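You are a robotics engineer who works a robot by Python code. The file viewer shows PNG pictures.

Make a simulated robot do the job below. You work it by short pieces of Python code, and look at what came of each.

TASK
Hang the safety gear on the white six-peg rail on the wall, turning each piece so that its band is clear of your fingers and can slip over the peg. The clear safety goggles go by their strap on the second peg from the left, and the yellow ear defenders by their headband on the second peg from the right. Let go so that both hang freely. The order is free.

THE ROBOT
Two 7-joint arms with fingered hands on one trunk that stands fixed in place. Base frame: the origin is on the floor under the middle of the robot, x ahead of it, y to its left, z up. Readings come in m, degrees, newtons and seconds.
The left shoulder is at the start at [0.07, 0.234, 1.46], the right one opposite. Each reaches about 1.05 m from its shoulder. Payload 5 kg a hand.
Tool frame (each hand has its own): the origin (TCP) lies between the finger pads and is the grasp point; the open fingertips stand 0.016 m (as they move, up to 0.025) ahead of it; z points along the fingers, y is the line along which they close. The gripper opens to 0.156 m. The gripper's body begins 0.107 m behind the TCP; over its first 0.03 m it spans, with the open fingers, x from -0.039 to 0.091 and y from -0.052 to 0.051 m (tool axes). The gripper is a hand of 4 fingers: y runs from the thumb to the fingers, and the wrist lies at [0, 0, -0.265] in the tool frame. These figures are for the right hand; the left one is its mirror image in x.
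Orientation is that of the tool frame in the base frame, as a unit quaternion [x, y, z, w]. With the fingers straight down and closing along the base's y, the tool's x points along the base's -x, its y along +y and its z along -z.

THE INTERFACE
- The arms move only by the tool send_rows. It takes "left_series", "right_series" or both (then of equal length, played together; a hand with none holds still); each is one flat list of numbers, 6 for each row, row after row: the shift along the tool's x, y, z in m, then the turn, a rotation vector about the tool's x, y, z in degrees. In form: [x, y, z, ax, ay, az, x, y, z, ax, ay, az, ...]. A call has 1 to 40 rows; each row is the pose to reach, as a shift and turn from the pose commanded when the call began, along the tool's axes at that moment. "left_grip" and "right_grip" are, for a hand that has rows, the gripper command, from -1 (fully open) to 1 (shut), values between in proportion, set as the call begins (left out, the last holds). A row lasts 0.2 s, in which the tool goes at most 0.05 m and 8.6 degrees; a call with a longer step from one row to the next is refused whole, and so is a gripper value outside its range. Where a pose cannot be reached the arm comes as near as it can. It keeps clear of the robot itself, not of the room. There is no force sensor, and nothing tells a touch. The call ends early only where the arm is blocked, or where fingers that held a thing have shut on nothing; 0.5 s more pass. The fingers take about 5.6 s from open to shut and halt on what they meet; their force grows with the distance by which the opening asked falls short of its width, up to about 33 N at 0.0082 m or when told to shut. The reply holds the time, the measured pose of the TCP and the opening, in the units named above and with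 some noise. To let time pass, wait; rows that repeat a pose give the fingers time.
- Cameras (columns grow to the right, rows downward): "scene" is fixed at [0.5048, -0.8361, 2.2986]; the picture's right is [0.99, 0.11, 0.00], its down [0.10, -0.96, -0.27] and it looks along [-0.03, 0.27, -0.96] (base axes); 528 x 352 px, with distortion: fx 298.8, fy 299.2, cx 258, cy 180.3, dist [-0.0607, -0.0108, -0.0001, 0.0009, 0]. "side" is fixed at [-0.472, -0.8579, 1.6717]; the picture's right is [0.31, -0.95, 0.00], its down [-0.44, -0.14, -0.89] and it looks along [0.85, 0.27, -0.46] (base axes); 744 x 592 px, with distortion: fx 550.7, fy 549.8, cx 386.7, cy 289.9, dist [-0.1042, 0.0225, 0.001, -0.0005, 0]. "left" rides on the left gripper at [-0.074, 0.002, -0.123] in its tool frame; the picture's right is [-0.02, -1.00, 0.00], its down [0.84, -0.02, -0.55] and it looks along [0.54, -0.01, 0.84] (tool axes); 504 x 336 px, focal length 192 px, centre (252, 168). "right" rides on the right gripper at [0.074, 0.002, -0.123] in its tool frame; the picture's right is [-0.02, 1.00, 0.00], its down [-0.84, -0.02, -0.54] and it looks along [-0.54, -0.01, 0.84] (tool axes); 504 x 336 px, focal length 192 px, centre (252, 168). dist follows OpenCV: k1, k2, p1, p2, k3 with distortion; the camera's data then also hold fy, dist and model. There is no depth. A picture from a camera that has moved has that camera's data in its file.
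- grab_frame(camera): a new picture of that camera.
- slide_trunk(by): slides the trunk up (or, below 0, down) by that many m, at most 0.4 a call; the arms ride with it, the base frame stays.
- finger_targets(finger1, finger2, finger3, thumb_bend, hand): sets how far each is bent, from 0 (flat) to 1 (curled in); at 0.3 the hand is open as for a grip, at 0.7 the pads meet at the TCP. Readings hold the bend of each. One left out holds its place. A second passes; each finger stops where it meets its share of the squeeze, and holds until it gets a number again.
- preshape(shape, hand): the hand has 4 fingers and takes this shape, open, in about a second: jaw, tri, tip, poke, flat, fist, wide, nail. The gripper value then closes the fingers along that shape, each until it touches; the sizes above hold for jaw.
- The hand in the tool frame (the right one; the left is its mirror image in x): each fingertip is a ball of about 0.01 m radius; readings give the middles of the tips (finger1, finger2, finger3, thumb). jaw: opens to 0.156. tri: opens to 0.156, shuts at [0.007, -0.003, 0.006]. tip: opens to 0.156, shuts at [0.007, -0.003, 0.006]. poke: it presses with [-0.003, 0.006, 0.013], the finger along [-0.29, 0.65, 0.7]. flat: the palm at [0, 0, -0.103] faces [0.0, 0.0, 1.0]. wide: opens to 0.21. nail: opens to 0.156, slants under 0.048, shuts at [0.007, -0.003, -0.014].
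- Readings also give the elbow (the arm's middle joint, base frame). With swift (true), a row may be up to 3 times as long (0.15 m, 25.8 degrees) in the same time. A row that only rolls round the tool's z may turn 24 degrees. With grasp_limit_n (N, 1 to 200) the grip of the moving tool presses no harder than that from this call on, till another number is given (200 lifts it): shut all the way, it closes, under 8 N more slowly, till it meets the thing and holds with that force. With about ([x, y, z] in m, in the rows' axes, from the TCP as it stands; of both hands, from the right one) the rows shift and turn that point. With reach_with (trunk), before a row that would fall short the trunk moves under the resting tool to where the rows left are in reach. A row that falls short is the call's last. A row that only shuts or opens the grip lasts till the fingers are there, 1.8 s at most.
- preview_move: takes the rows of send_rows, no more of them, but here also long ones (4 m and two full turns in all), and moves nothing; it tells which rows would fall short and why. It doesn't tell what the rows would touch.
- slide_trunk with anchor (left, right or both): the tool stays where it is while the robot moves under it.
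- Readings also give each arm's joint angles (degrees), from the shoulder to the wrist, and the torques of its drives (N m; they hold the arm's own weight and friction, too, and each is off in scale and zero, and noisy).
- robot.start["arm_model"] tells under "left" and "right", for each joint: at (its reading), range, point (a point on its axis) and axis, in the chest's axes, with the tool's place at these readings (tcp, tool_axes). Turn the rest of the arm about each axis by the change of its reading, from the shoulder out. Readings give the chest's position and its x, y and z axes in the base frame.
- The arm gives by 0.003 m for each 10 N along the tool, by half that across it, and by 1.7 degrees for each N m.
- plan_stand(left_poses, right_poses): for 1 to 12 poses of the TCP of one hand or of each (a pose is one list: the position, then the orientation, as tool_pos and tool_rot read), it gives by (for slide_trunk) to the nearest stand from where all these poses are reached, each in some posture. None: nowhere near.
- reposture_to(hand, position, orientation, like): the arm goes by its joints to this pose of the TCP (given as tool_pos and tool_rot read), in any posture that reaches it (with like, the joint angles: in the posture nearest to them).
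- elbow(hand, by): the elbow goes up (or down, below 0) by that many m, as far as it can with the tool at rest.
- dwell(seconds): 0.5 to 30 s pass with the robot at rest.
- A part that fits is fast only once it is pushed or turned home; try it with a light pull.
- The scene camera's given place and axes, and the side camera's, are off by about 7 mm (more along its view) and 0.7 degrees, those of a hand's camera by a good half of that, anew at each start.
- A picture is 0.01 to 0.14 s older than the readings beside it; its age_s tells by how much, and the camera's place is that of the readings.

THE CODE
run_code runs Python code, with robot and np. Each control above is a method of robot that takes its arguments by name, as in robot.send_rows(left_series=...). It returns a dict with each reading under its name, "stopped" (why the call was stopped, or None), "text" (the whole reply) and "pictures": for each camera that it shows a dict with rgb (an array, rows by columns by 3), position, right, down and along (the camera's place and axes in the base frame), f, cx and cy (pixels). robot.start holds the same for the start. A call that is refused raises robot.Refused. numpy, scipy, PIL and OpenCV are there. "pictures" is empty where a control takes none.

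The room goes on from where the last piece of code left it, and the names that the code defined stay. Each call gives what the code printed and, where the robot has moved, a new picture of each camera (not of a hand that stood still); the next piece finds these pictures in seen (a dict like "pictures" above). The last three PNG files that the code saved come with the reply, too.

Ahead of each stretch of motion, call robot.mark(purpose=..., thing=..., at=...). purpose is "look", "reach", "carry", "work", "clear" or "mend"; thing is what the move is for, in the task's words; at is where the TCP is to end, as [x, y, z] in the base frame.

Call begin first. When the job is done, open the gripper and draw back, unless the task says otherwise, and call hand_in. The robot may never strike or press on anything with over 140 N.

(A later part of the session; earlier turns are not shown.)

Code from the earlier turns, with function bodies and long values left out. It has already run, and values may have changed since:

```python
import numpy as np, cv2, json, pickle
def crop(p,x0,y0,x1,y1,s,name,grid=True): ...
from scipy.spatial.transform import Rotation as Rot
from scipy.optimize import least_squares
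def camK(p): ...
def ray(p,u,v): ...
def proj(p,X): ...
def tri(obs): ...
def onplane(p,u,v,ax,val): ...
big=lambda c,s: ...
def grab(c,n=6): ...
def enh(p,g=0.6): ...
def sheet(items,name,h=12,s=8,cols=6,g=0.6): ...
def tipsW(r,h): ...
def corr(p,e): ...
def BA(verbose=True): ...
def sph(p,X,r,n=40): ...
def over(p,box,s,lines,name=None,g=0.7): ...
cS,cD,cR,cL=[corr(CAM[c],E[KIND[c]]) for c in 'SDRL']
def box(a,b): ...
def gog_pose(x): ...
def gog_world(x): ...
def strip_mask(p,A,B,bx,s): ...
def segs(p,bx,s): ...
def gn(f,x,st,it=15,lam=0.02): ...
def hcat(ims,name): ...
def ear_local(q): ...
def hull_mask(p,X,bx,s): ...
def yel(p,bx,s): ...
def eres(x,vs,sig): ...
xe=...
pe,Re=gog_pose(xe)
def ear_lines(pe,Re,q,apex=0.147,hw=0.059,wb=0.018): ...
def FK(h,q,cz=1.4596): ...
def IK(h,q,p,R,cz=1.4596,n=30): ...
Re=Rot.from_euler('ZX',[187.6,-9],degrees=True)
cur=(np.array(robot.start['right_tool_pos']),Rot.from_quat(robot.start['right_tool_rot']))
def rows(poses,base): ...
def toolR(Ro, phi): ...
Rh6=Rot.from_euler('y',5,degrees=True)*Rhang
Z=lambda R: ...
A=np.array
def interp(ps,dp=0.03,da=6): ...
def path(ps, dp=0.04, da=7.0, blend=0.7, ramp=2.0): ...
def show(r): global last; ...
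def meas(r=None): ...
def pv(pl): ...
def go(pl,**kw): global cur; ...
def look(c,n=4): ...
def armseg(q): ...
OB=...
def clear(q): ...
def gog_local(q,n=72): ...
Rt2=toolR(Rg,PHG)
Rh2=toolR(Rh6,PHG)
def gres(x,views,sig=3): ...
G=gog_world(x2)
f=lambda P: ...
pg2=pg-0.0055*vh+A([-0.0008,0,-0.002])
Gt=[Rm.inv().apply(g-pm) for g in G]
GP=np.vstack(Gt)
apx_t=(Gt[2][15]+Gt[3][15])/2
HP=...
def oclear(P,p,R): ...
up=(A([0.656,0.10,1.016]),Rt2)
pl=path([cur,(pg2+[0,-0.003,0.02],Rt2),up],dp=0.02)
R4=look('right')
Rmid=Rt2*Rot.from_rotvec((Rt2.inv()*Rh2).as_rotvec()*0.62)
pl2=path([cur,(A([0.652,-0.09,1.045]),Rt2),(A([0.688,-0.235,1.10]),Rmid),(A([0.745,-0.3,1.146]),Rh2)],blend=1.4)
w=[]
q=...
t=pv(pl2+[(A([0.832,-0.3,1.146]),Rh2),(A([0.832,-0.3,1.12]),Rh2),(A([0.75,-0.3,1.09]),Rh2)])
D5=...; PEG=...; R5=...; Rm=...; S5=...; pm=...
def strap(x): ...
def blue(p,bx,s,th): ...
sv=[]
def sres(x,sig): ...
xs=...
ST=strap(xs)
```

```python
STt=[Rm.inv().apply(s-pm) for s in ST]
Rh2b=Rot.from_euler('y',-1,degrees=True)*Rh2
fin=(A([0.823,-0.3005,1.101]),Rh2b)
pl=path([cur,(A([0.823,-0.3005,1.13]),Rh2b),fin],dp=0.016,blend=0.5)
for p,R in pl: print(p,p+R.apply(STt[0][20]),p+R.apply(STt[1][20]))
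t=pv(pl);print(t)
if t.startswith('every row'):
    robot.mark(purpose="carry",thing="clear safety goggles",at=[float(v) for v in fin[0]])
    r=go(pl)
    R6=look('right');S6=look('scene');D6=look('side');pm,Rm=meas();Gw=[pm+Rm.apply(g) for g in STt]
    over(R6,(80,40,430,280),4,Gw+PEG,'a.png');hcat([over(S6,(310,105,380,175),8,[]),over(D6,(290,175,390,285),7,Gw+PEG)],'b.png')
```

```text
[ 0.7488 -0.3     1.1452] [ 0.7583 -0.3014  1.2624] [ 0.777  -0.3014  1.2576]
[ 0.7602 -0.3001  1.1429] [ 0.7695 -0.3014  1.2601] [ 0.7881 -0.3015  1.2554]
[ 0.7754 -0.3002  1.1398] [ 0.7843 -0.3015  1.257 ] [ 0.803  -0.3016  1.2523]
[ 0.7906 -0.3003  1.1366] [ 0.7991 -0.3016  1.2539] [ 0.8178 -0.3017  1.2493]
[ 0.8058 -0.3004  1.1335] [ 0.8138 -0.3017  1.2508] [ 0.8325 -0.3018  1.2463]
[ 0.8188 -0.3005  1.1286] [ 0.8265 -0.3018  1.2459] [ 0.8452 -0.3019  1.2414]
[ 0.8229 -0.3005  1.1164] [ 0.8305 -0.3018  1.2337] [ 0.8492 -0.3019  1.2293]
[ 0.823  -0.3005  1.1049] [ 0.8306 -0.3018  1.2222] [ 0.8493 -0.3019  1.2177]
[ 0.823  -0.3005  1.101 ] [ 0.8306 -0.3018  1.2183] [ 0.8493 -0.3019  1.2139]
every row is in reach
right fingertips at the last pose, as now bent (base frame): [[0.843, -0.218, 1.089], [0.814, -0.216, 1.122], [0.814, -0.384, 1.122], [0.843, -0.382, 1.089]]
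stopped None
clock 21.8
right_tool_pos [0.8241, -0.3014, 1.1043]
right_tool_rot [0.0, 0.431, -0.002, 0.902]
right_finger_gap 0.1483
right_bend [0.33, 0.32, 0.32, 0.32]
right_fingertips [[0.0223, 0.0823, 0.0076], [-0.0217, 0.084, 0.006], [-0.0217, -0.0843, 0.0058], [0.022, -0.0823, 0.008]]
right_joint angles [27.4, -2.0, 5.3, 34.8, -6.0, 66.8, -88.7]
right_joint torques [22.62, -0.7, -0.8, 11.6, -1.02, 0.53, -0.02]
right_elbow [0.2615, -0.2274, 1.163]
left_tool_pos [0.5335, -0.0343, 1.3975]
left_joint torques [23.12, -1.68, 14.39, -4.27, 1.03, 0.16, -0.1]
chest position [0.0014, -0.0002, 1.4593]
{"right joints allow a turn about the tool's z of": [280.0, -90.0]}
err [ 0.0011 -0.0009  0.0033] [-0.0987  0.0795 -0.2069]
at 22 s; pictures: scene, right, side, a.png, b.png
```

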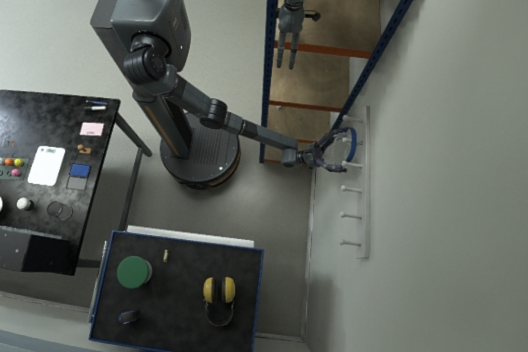

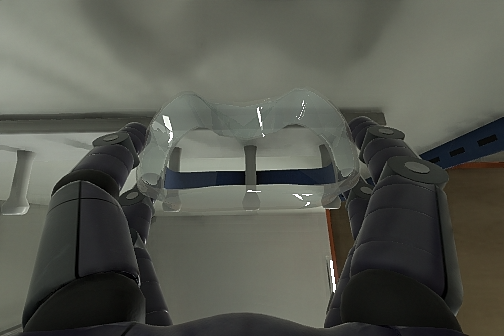

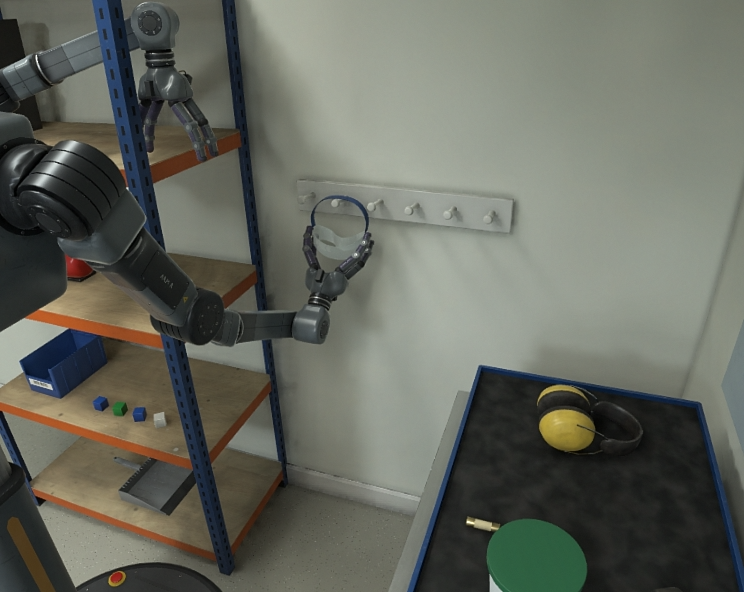

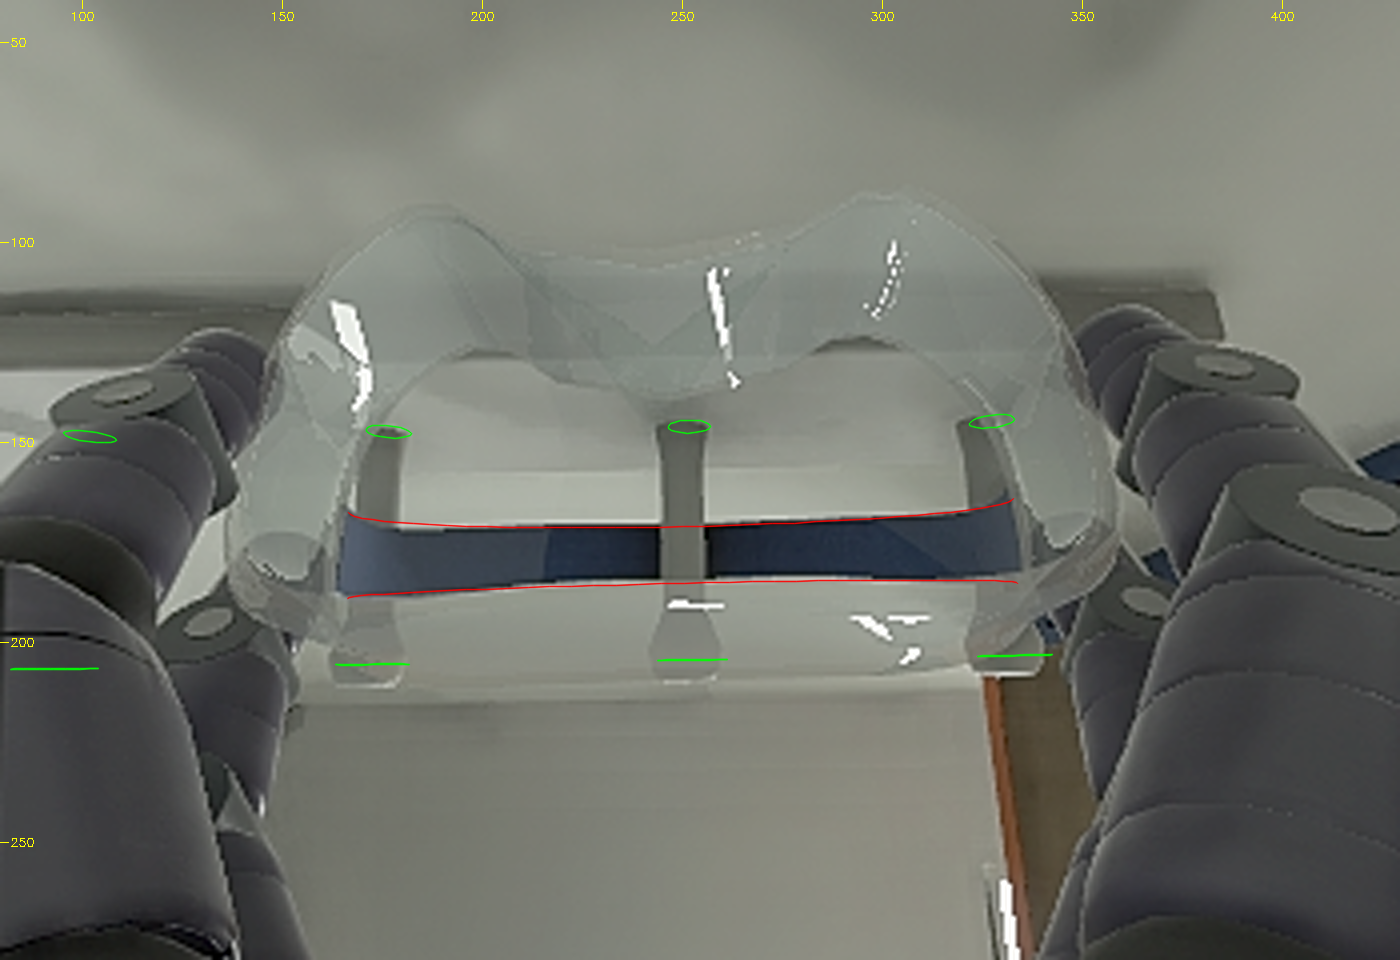

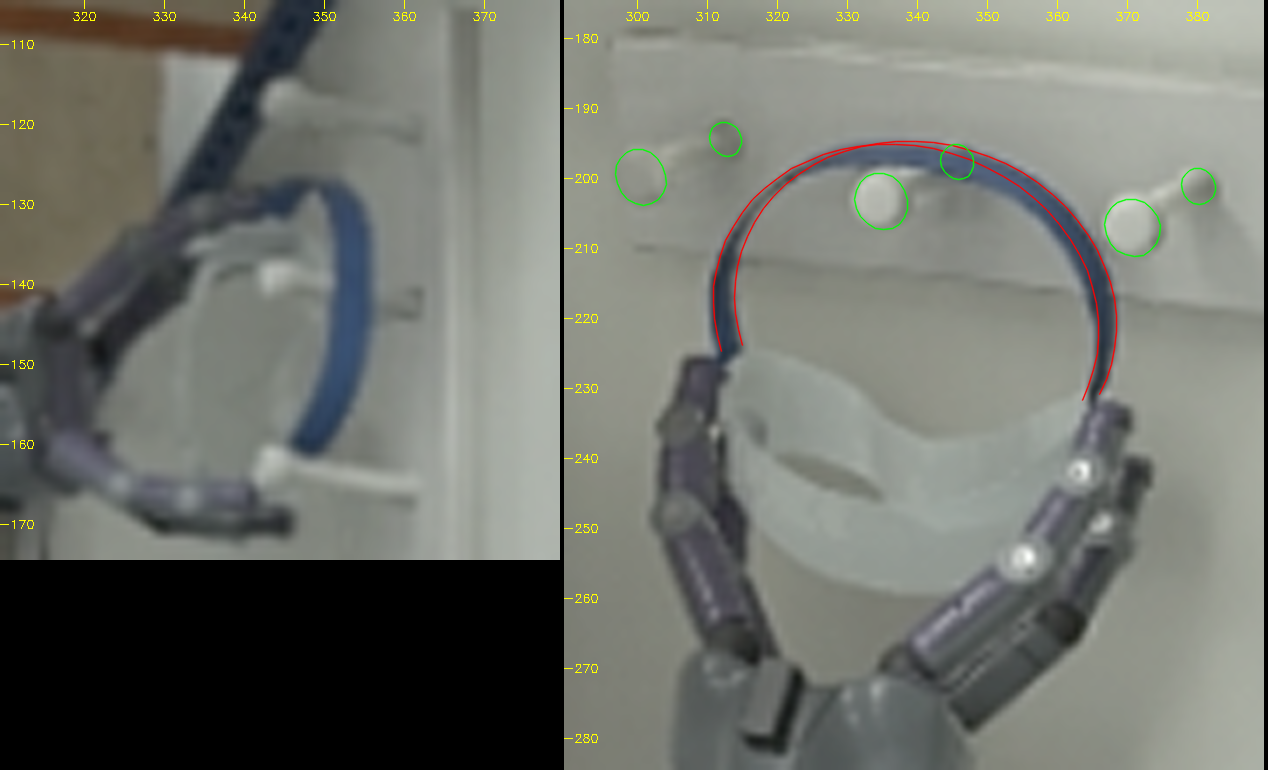

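```python
back=(A([0.735,-0.303,1.06]),Rot.from_euler('y',4,degrees=True)*Rh2b)
pl=[cur]+path([cur,back],dp=0.025)
PHE=16;Rt=toolR(Re,PHE);Rh=toolR(Rh6,PHE)
pe_=[(pe-0.1*Z(Rt),Rt),(pe,Rt),(pe+[0,0,0.1],Rt),(A([0.7,-0.6,1.105]),Rh),(A([0.833,-0.6,1.105]),Rh),(A([0.833,-0.6,1.075]),Rh),(A([0.72,-0.6,1.06]),Rh)]
t=pv(pl);print(t);print(pv(pl+pe_))
if t.startswith('every row'):
    robot.mark(purpose="clear",thing="clear safety goggles",at=[float(v) for v in back[0]])
    r=go([cur],right_grip=-1.0)
    if r['right_finger_gap']>0.18:
        r=go(pl[1:])
    S7=look('scene');D7=look('side')
    hcat([over(S7,(310,105,380,175),8,[]),over(D7,(290,175,390,285),7,[])],'b.png')
```

```text
every row is in reach
right fingertips at the last pose, as now bent (base frame): [[0.754, -0.22, 1.046], [0.728, -0.218, 1.082], [0.728, -0.386, 1.082], [0.755, -0.384, 1.047]]
right hand would fall short: row 8, 9, 10, 11, 12, 13, 14 (row 8: joint 5 at its end (1 is at the shoulder); short by 0.369 m and 69.0 degrees; another posture of the arm reaches the last pose; with reach_with the robot looks for a place from which the rows are in reach)
right fingertips at the last pose, as now bent (base frame): [[0.732, -0.517, 1.04], [0.722, -0.515, 1.083], [0.722, -0.683, 1.083], [0.732, -0.681, 1.04]]
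stopped None
clock 23.4
right_tool_pos [0.8234, -0.2996, 1.1002]
right_tool_rot [0.0, 0.431, -0.001, 0.902]
right_finger_gap 0.2095
right_bend [0.07, 0.07, 0.07, 0.0]
right_fingertips [[0.0223, 0.116, -0.0109], [-0.0214, 0.1156, -0.0111], [-0.0218, -0.116, -0.0121], [0.022, -0.1145, -0.0139]]
right_joint angles [27.8, -1.9, 5.2, 33.9, -5.8, 67.3, -88.7]
right_joint torques [24.12, 0.57, -1.2, 12.39, -1.04, 1.1, -0.08]
right_elbow [0.2622, -0.2257, 1.1648]
left_tool_pos [0.534, -0.0343, 1.3974]
left_joint torques [23.19, -0.72, 14.38, -3.4, 1.07, 0.17, 0.01]
chest position [0.0019, -0.0002, 1.4593]
{"right joints allow a turn about the tool's z of": [280.0, -90.0]}
err [ 0.0004  0.0009 -0.0008] [-0.0493  0.0795 -0.1035]
stopped None
clock 25.2
right_tool_pos [0.735, -0.3025, 1.0576]
right_tool_rot [0.001, 0.462, 0.001, 0.887]
right_finger_gap 0.2096
right_bend [0.07, 0.07, 0.07, 0.0]
right_fingertips [[0.0223, 0.116, -0.0109], [-0.0214, 0.1156, -0.0111], [-0.0218, -0.116, -0.0121], [0.022, -0.1145, -0.0139]]
right_joint angles [9.0, -4.3, 7.6, 55.5, -9.8, 61.1, -85.7]
right_joint torques [17.92, -0.27, -1.07, 12.52, -0.95, 1.29, -0.1]
right_elbow [0.1573, -0.2088, 1.1173]
left_tool_pos [0.5342, -0.0328, 1.3975]
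left_joint torques [23.96, -0.01, 14.05, -3.56, 1.0, 0.09, -0.09]
chest position [0.0005, -0.0007, 1.4586]
{"right joints allow a turn about the tool's z of": [290.0, -80.0]}
err [ 0.      0.0005 -0.0024] [0.1545 0.0261 0.0487]
at 25 s; pictures: scene, right, side, b.png
```

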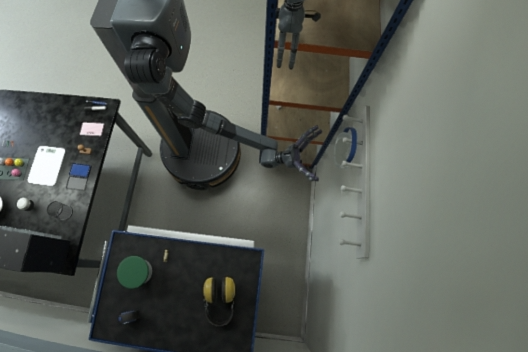

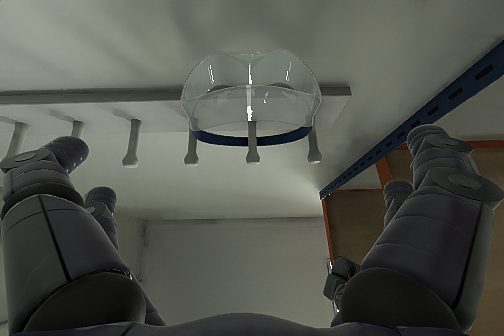

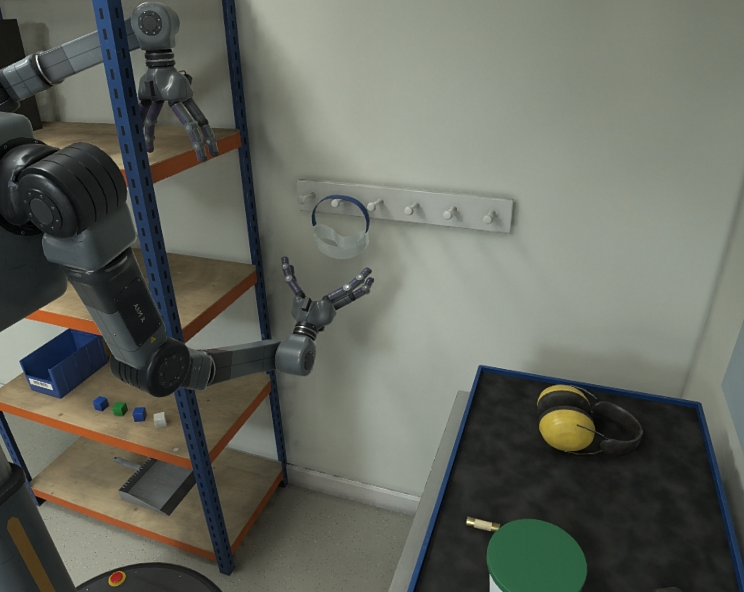

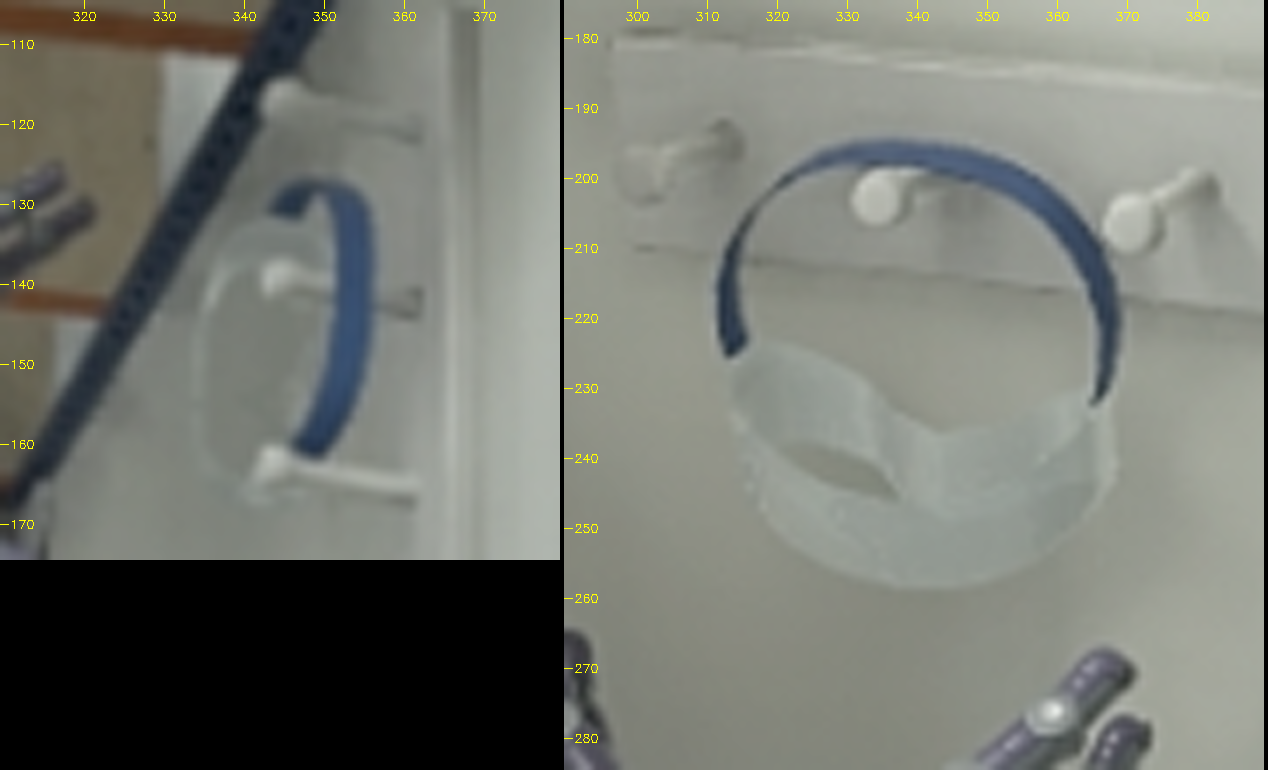

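```python
qc=A(last['right_joint angles'])
print('tub lid',tri([(cS,132.5,271.8),(cD,537,560)]))
OB['tub']=((-0.05,-0.95,0.9),(0.11,-0.79,1.14));OB['gog']=((0.79,-0.385,1.04),(0.88,-0.215,1.22))
preE=(pe-0.105*Z(Rt)+A([0,0.0,0]),Rt)
for seed in([15,60,30,45,30,-80,-70],[30,50,50,45,0,-90,-80],[15,76,-23,40,87,-69,-64]):
    qe,e=IK('right',seed,*preE,n=100);qg,e2=IK('right',qe,pe,Rt,n=100);print(qe.round(),e,qg.round(),e2)
    ps=[cur]
    for s in np.linspace(0,1,11)[1:-1]:
        t,Rq,_,_=FK('right',qc+(qe-qc)*s);ps.append((t,Rq))
    ps.append(preE);print(A([p for p,_ in ps]).T)
    pl=path(ps,dp=0.045,da=7.8);print(len(pl),pv(pl+pe_[1:]).split('\n')[0])
pl=path([cur,preE],dp=0.045,da=7.8);print(len(pl),pv(pl+pe_[1:]).split('\n')[0])
```

```text
tub lid (array([ 0.0193, -0.9037,  1.0428]), [[0.0, -0.0], [0.0, 0.0]])
[ 14.  54.  34.  60.  28. -99. -54.] 3.3918184993737705e-05 [ 17.  53.  27.  45.  29. -85. -57.] 3.7456429923002176e-05
[[ 0.735   0.7621  0.7662  0.749   0.7137  0.665   0.6079  0.5472  0.4865  0.4281  0.3729]
 [-0.303  -0.4068 -0.5147 -0.6194 -0.7144 -0.7946 -0.8564 -0.8985 -0.9213 -0.9266 -0.9169]
 [ 1.06    1.012   0.9712  0.9412  0.9241  0.9209  0.9317  0.9561  0.9934  1.0431  1.1043]]
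23 every row is in reach
[  34.   43.   47.   53.   -4. -100.  -69.] 4.373741856787741e-06 [ 34.  45.  46.  38.  -2. -86. -68.] 3.660905708752783e-05
[[ 0.735   0.7771  0.7959  0.7907  0.7626  0.7148  0.6524  0.5816  0.5084  0.4377  0.3729]
 [-0.303  -0.3992 -0.5043 -0.6111 -0.7117 -0.7989 -0.8668 -0.9123 -0.9343 -0.9346 -0.9169]
 [ 1.06    1.0292  1.0041  0.9872  0.9794  0.9808  0.9905  1.0077  1.0322  1.0642  1.1043]]
24 right hand would fall short: row 27, 28, 29, 30 (row 27: joint 7 at its end (1 is at the shoulder); short by 0.021 m and 6.0 degrees; another posture of the arm reaches the last pose; with reach_with the robot looks for a place from which the rows are in reach)
[-12. 106. -29.  64. 119. -59. -42.] 6.349469890003771e-06 [ -0.  76.  -8.  52.  79. -70. -43.] 1.0993228363283862e-05
[[ 0.735   0.7416  0.7343  0.7145  0.6829  0.6406  0.5896  0.5329  0.4746  0.4196  0.3729]
 [-0.303  -0.4175 -0.5262 -0.6259 -0.7143 -0.7894 -0.8498 -0.8939 -0.9203 -0.9281 -0.9169]
 [ 1.06    1.0105  0.9699  0.9389  0.9188  0.9111  0.9178  0.9404  0.9798  1.0352  1.1043]]
23 every row is in reach
20 right hand would fall short: row 10, 11, 12, 13, 14, 15, 16, 17, 18, 19, 20, 21, 22, 23, 24, 25, 26 (row 10: joint 5 at its end (1 is at the shoulder); short by 0.007 m and 2.0 degrees; another posture of the arm reaches the last pose; with reach_with the robot looks for a place from which the rows are in reach)
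at 25 s; pictures: scene, side
```

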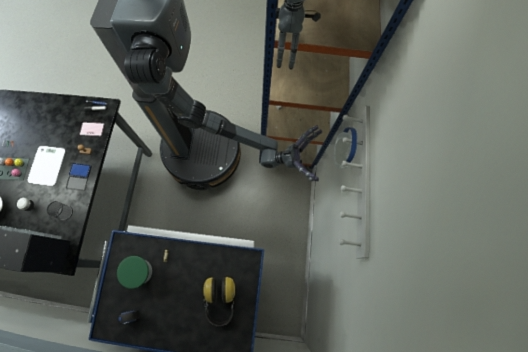

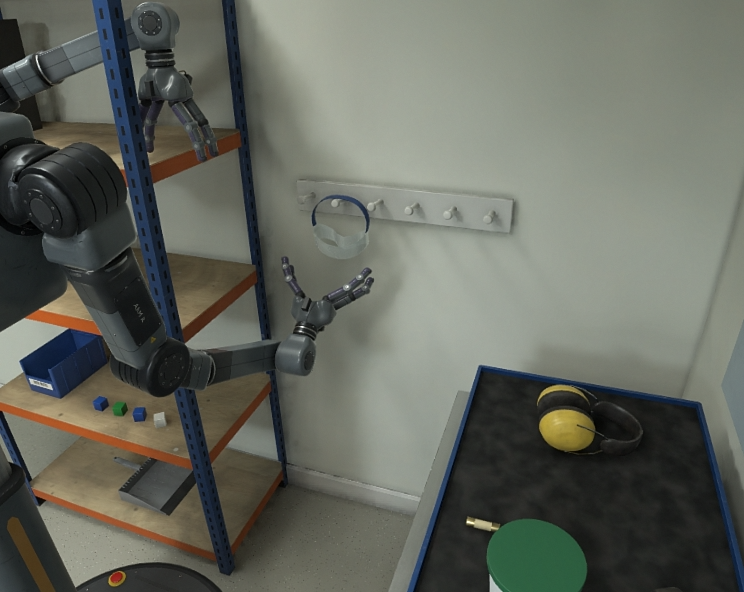

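```python
OB['tub']=((-0.05,-0.975,0.9),(0.09,-0.83,1.05))
def jpath(qa,qb,posf,n=14,wf=lambda s:s):
    out=[];qs=[];d=np.zeros(4)
    for s in np.linspace(0,1,n+1)[1:-1]:
        q=qa+(qb-qa)*wf(s)
        f=lambda d:np.r_[(FK('right',q+np.r_[d,0,0,0])[0]-posf(s))*1000,d*A([.02,.02,.05,.02])]
        d=least_squares(f,d).x;q=q+np.r_[d,0,0,0];t,Rq,_,_=FK('right',q);out.append((t,Rq));qs.append(q)
    return out,qs
HW=A([[sx*0.033,sy*y,z] for sx in(1,-1) for sy in(1,-1) for y,z in((0.126,0.0),(0.1,0.016),(0.1,-0.055),(0.052,-0.11))]+[[0.091,0,-0.11],[0.091,0,-0.14]])
OB['ear']=((0.305,-1.08,0.9),(0.45,-0.875,1.042))
qe,e=IK('right',[15,60,30,45,30,-80,-70],*preE,n=100)
posf=lambda s:cur[0]+(preE[0]-cur[0])*s+A([-0.01,0,0.06])*np.sin(np.pi*s)
mid_,qs=jpath(qc,qe,posf)
for (p,R),q in zip(mid_,qs): print(p,Z(R),q.round(),clear(q)[0],oclear(HW,p,R))
pl=path([cur]+mid_+[preE],dp=0.045,da=7.5);print(len(pl),pv(pl+pe_[1:]))
```

```text
[ 0.7069 -0.3469  1.0765] [ 0.8583 -0.0787  0.5071] [ -0.  -4.   9.  72.  -7.  50. -83.] (0.151, 'hand', 'gog') (0.047, 'gog')
[ 0.6789 -0.3907  1.0924] [ 0.8968 -0.1369  0.4207] [ -8.  -4.  10.  85.  -4.  38. -81.] (0.182, 'hand', 'gog') (0.072, 'gog')
[ 0.6512 -0.4346  1.1069] [ 0.9308 -0.1797  0.3184] [-14.  -2.  12.  96.  -2.  27. -79.] (0.215, 'hand', 'gog') (0.098, 'gog')
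[ 0.6237 -0.4784  1.1196] [ 0.9535 -0.222   0.2037] [-20.   1.  15. 105.   1.  15. -77.] (0.24, 'motor', 'cab') (0.124, 'gog')
[ 0.5967 -0.5223  1.1299] [ 0.9574 -0.2763  0.0833] [-24.   2.  19. 113.   4.   4. -75.] (0.224, 'hand', 'cab') (0.138, 'cab')
[ 0.5701 -0.5661  1.1375] [ 0.9407 -0.3371 -0.0385] [-26.   4.  24. 118.   6.  -8. -72.] (0.21, 'hand', 'cab') (0.12, 'cab')
[ 0.544  -0.61    1.1421] [ 0.9048 -0.3937 -0.1624] [-27.   6.  28. 122.   9. -19. -70.] (0.2, 'hand', 'cab') (0.115, 'cab')
[ 0.5183 -0.6538  1.1438] [ 0.849  -0.442  -0.2896] [-27.   9.  33. 123.  12. -31. -68.] (0.195, 'hand', 'cab') (0.119, 'cab')
[ 0.4932 -0.6977  1.1425] [ 0.7689 -0.482  -0.4201] [-27.  14.  38. 123.  15. -42. -66.] (0.193, 'hand', 'cab') (0.103, 'ear')
[ 0.4685 -0.7415  1.1385] [ 0.6578 -0.5127 -0.5517] [-27.  21.  41. 120.  17. -54. -63.] (0.196, 'hand', 'cab') (0.078, 'ear')
[ 0.4443 -0.7854  1.1322] [ 0.5062 -0.5318 -0.6789] [-26.  30.  43. 115.  20. -65. -61.] (0.192, 'hand', 'ear') (0.061, 'ear')
[ 0.4203 -0.8292  1.124 ] [ 0.3021 -0.533  -0.7904] [-25.  39.  42. 106.  23. -76. -59.] (0.172, 'hand', 'ear') (0.06, 'ear')
[ 0.3965 -0.8731  1.1145] [ 0.0648 -0.4762 -0.877 ] [-16.  49.  37.  92.  25. -88. -57.] (0.152, 'hand', 'ear') (0.064, 'ear')
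24 every row is in reach
right fingertips at the last pose, as now bent (base frame): [[0.714, -0.483, 1.036], [0.705, -0.483, 1.08], [0.705, -0.715, 1.08], [0.711, -0.714, 1.036]]
at 25 s; pictures: scene, side
```

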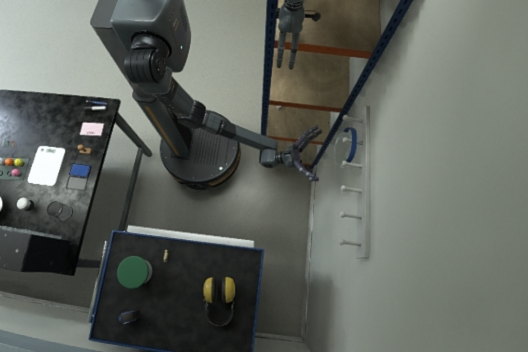

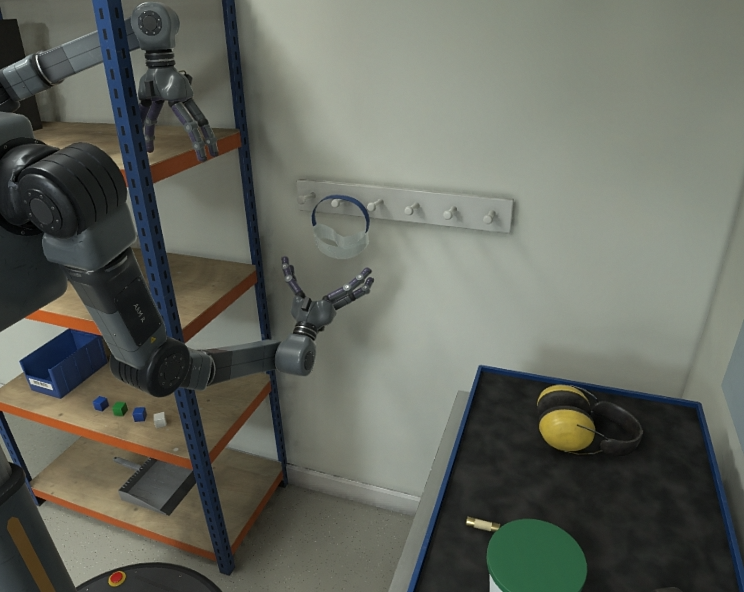

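```python
posf=lambda s:cur[0]+(preE[0]-cur[0])*s+A([0,-0.03,0.055])*np.sin(np.pi*s)+A([0.06,-0.03,0])*np.sin(np.pi*s**1.5)
mid_,qs=jpath(qc,qe,posf)
w=[(clear(q)[0],oclear(HW,p,R)) for (p,R),q in zip(mid_,qs)];print([min(x) for x in zip(*w)],A(qs)[:,3].round())
pl=path([cur]+mid_+[preE],dp=0.045,da=7.5);t=pv(pl+pe_[1:]);print(len(pl),t)
if t.startswith('every row') and min(min(x)[0] for x in zip(*w))>0.03:
    robot.mark(purpose="reach",thing="yellow ear defenders",at=[float(v) for v in pe])
    r=go(pl,right_grip=-0.58)
    R8=look('right');over(R8,(0,0,504,336),3,ear_lines(pe,Re,xe[5:],apex=0.14,hw=0.058,wb=0.016),'a.png',g=0.5)
```

```text
[(0.146, 'hand', 'gog'), (0.041, 'gog')] [ 70.  82.  91.  98. 103. 106. 108. 108. 108. 105. 101.  95.  84.]
24 every row is in reach
right fingertips at the last pose, as now bent (base frame): [[0.714, -0.483, 1.036], [0.705, -0.483, 1.08], [0.705, -0.715, 1.08], [0.711, -0.714, 1.036]]
stopped None
clock 30.3
right_tool_pos [0.3729, -0.9172, 1.1039]
right_tool_rot [0.657, 0.751, -0.037, 0.047]
right_finger_gap 0.1649
right_bend [0.26, 0.27, 0.26, 0.25]
right_fingertips [[0.0222, 0.093, 0.0027], [-0.0222, 0.0929, 0.0031], [-0.0224, -0.0923, 0.0035], [0.0219, -0.0929, 0.0038]]
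right_joint angles [-9.1, 67.0, 29.0, 64.1, 56.4, -90.9, -43.1]
right_joint torques [9.59, 28.91, 10.87, 7.33, -1.34, -0.17, 0.04]
right_elbow [0.077, -0.5635, 1.3352]
left_tool_pos [0.5342, -0.0331, 1.3976]
left_joint torques [22.69, -1.07, 14.32, -3.81, 1.19, 0.18, 0.06]
chest position [0.0004, -0.0011, 1.4586]
{"right joints allow a turn about the tool's z of": [240.0, -130.0]}
err [ 0.     -0.0003 -0.0004] [ 0.1937 -0.3318  0.0606]
at 30 s; pictures: scene, right, side, a.png
```

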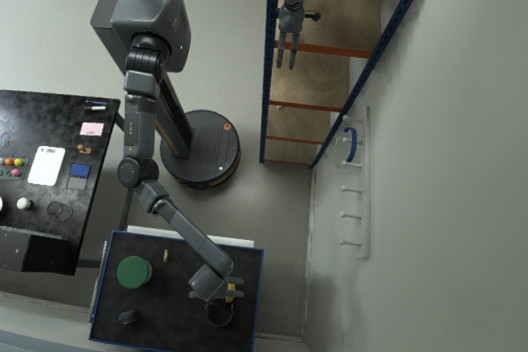

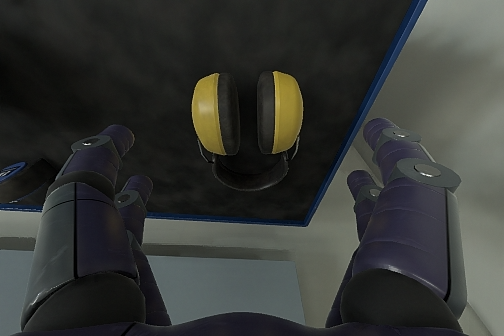

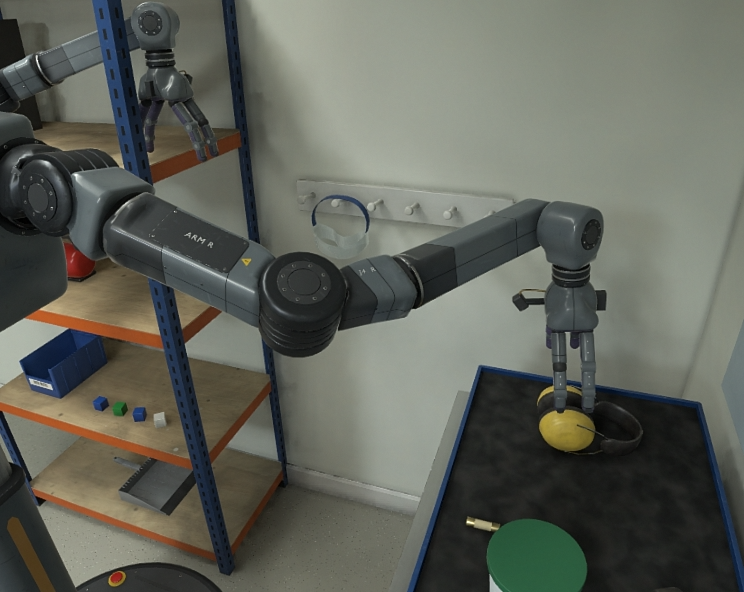

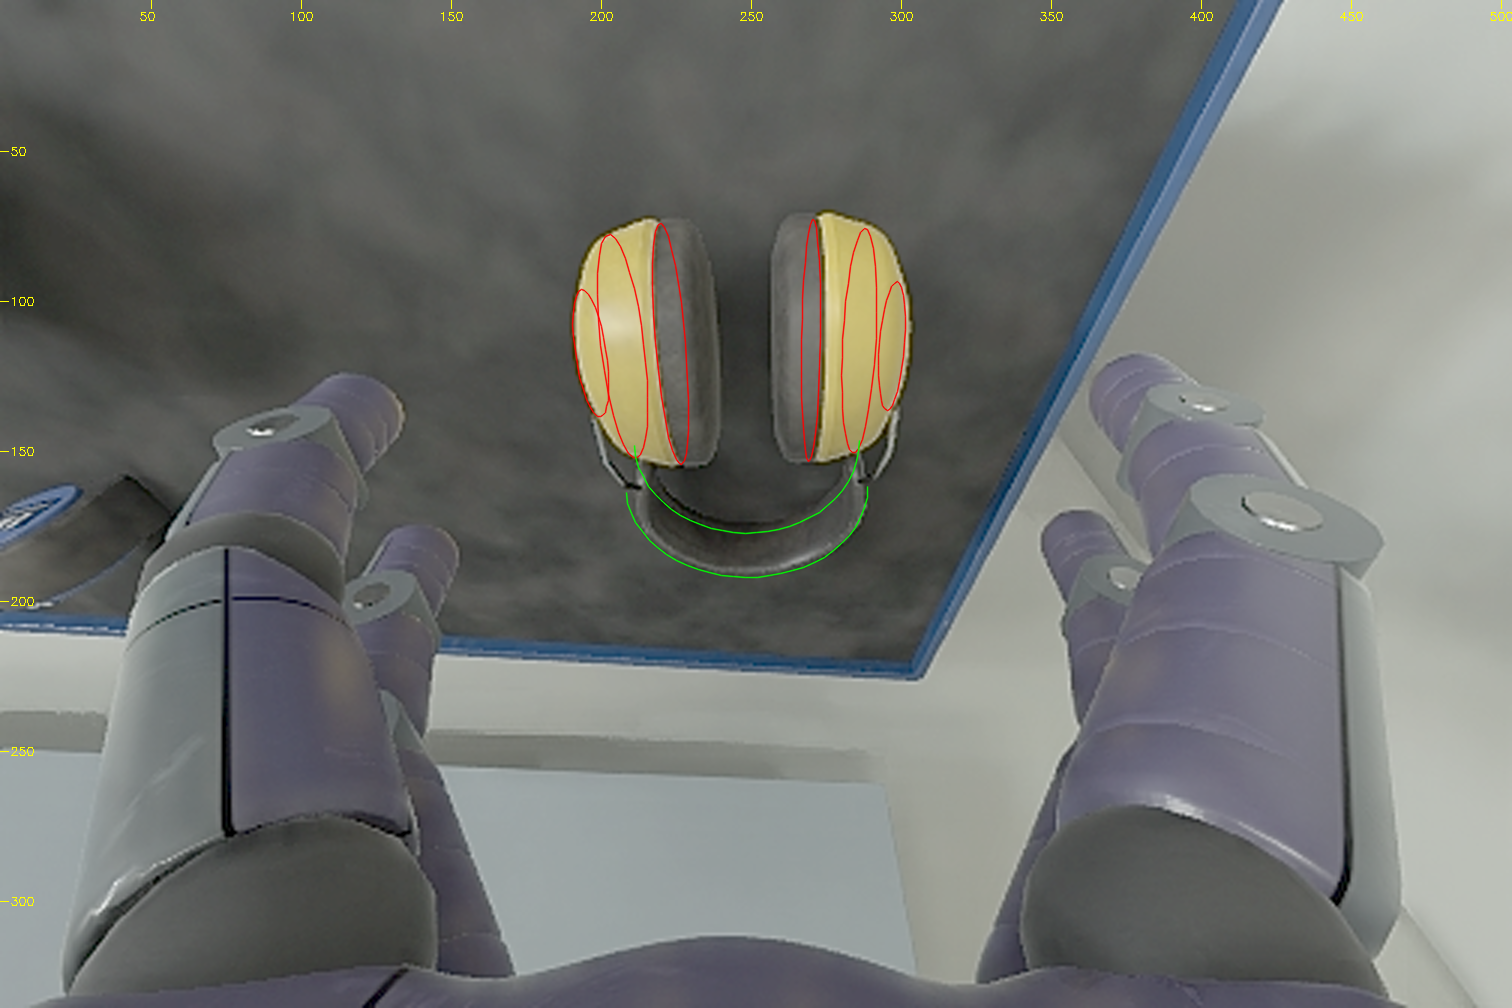

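```python
ge=(pe-0.006*Z(Rt)+A([0.0003,0.0008,0]),Rt)
pl=path([cur,ge],dp=0.025);t=pv(pl);print(t)
if t.startswith('every row'):
    robot.mark(purpose="reach",thing="yellow ear defenders",at=[float(v) for v in ge[0]])
    r=go(pl)
    if r['stopped'] is None and np.linalg.norm(meas()[0]-ge[0])<0.005:
        r=go([ge]*10,right_grip=1.0,grasp_limit_n=20)
    EL=ear_lines(pe,Re,xe[5:],apex=0.136,hw=0.055,wb=0.017)
    R9=look('right');D9=look('side');over(R9,(0,0,504,336),3,EL,'a.png',g=0.5);over(D9,(510,330,660,470),7,EL,'b.png',g=0.5)
```

```text
every row is in reach
right fingertips at the last pose, as now bent (base frame): [[0.465, -0.894, 1.0], [0.469, -0.937, 1.006], [0.286, -0.962, 1.005], [0.28, -0.918, 0.999]]
stopped None
clock 31.9
right_tool_pos [0.3734, -0.9272, 1.0073]
right_tool_rot [0.656, 0.752, -0.04, 0.047]
right_finger_gap 0.1649
right_bend [0.26, 0.27, 0.26, 0.25]
right_fingertips [[0.0222, 0.093, 0.0027], [-0.0222, 0.0929, 0.0031], [-0.0224, -0.0923, 0.0035], [0.0219, -0.0929, 0.0038]]
right_joint angles [0.9, 65.3, 11.9, 52.0, 58.0, -79.3, -46.1]
right_joint torques [10.18, 29.9, 9.78, 6.87, -1.3, -0.01, 0.03]
right_elbow [0.103, -0.5569, 1.3185]
left_tool_pos [0.5343, -0.033, 1.3975]
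left_joint torques [23.07, -2.13, 14.68, -3.8, 1.14, 0.21, -0.03]
chest position [0.0005, -0.001, 1.4589]
{"right joints allow a turn about the tool's z of": [240.0, -130.0]}
err [-0.0014  0.0009  0.0013] [-0.0652 -0.0958  0.2063]
stopped None
clock 36.4
right_tool_pos [0.3735, -0.9274, 1.0073]
right_tool_rot [0.656, 0.752, -0.039, 0.047]
right_finger_gap 0.1192
right_bend [0.4, 0.4, 0.39, 0.39]
right_fingertips [[0.0217, 0.0673, 0.0069], [-0.0219, 0.0677, 0.0073], [-0.0228, -0.0699, 0.0074], [0.022, -0.0701, 0.0068]]
right_joint angles [0.8, 65.3, 12.0, 52.1, 58.0, -79.2, -46.0]
right_joint torques [11.11, 30.16, 10.5, 6.31, -1.41, -0.07, 0.07]
right_elbow [0.103, -0.5569, 1.3185]
left_tool_pos [0.5342, -0.0332, 1.3976]
left_joint torques [24.04, -1.24, 14.68, -3.28, 1.1, 0.06, 0.06]
chest position [0.0004, -0.0011, 1.4589]
{"right joints allow a turn about the tool's z of": [240.0, -130.0]}
err [-0.0013  0.0007  0.0013] [ 0.0209 -0.1712  0.2115]
at 36 s; pictures: scene, right, side, a.png, b.png
```

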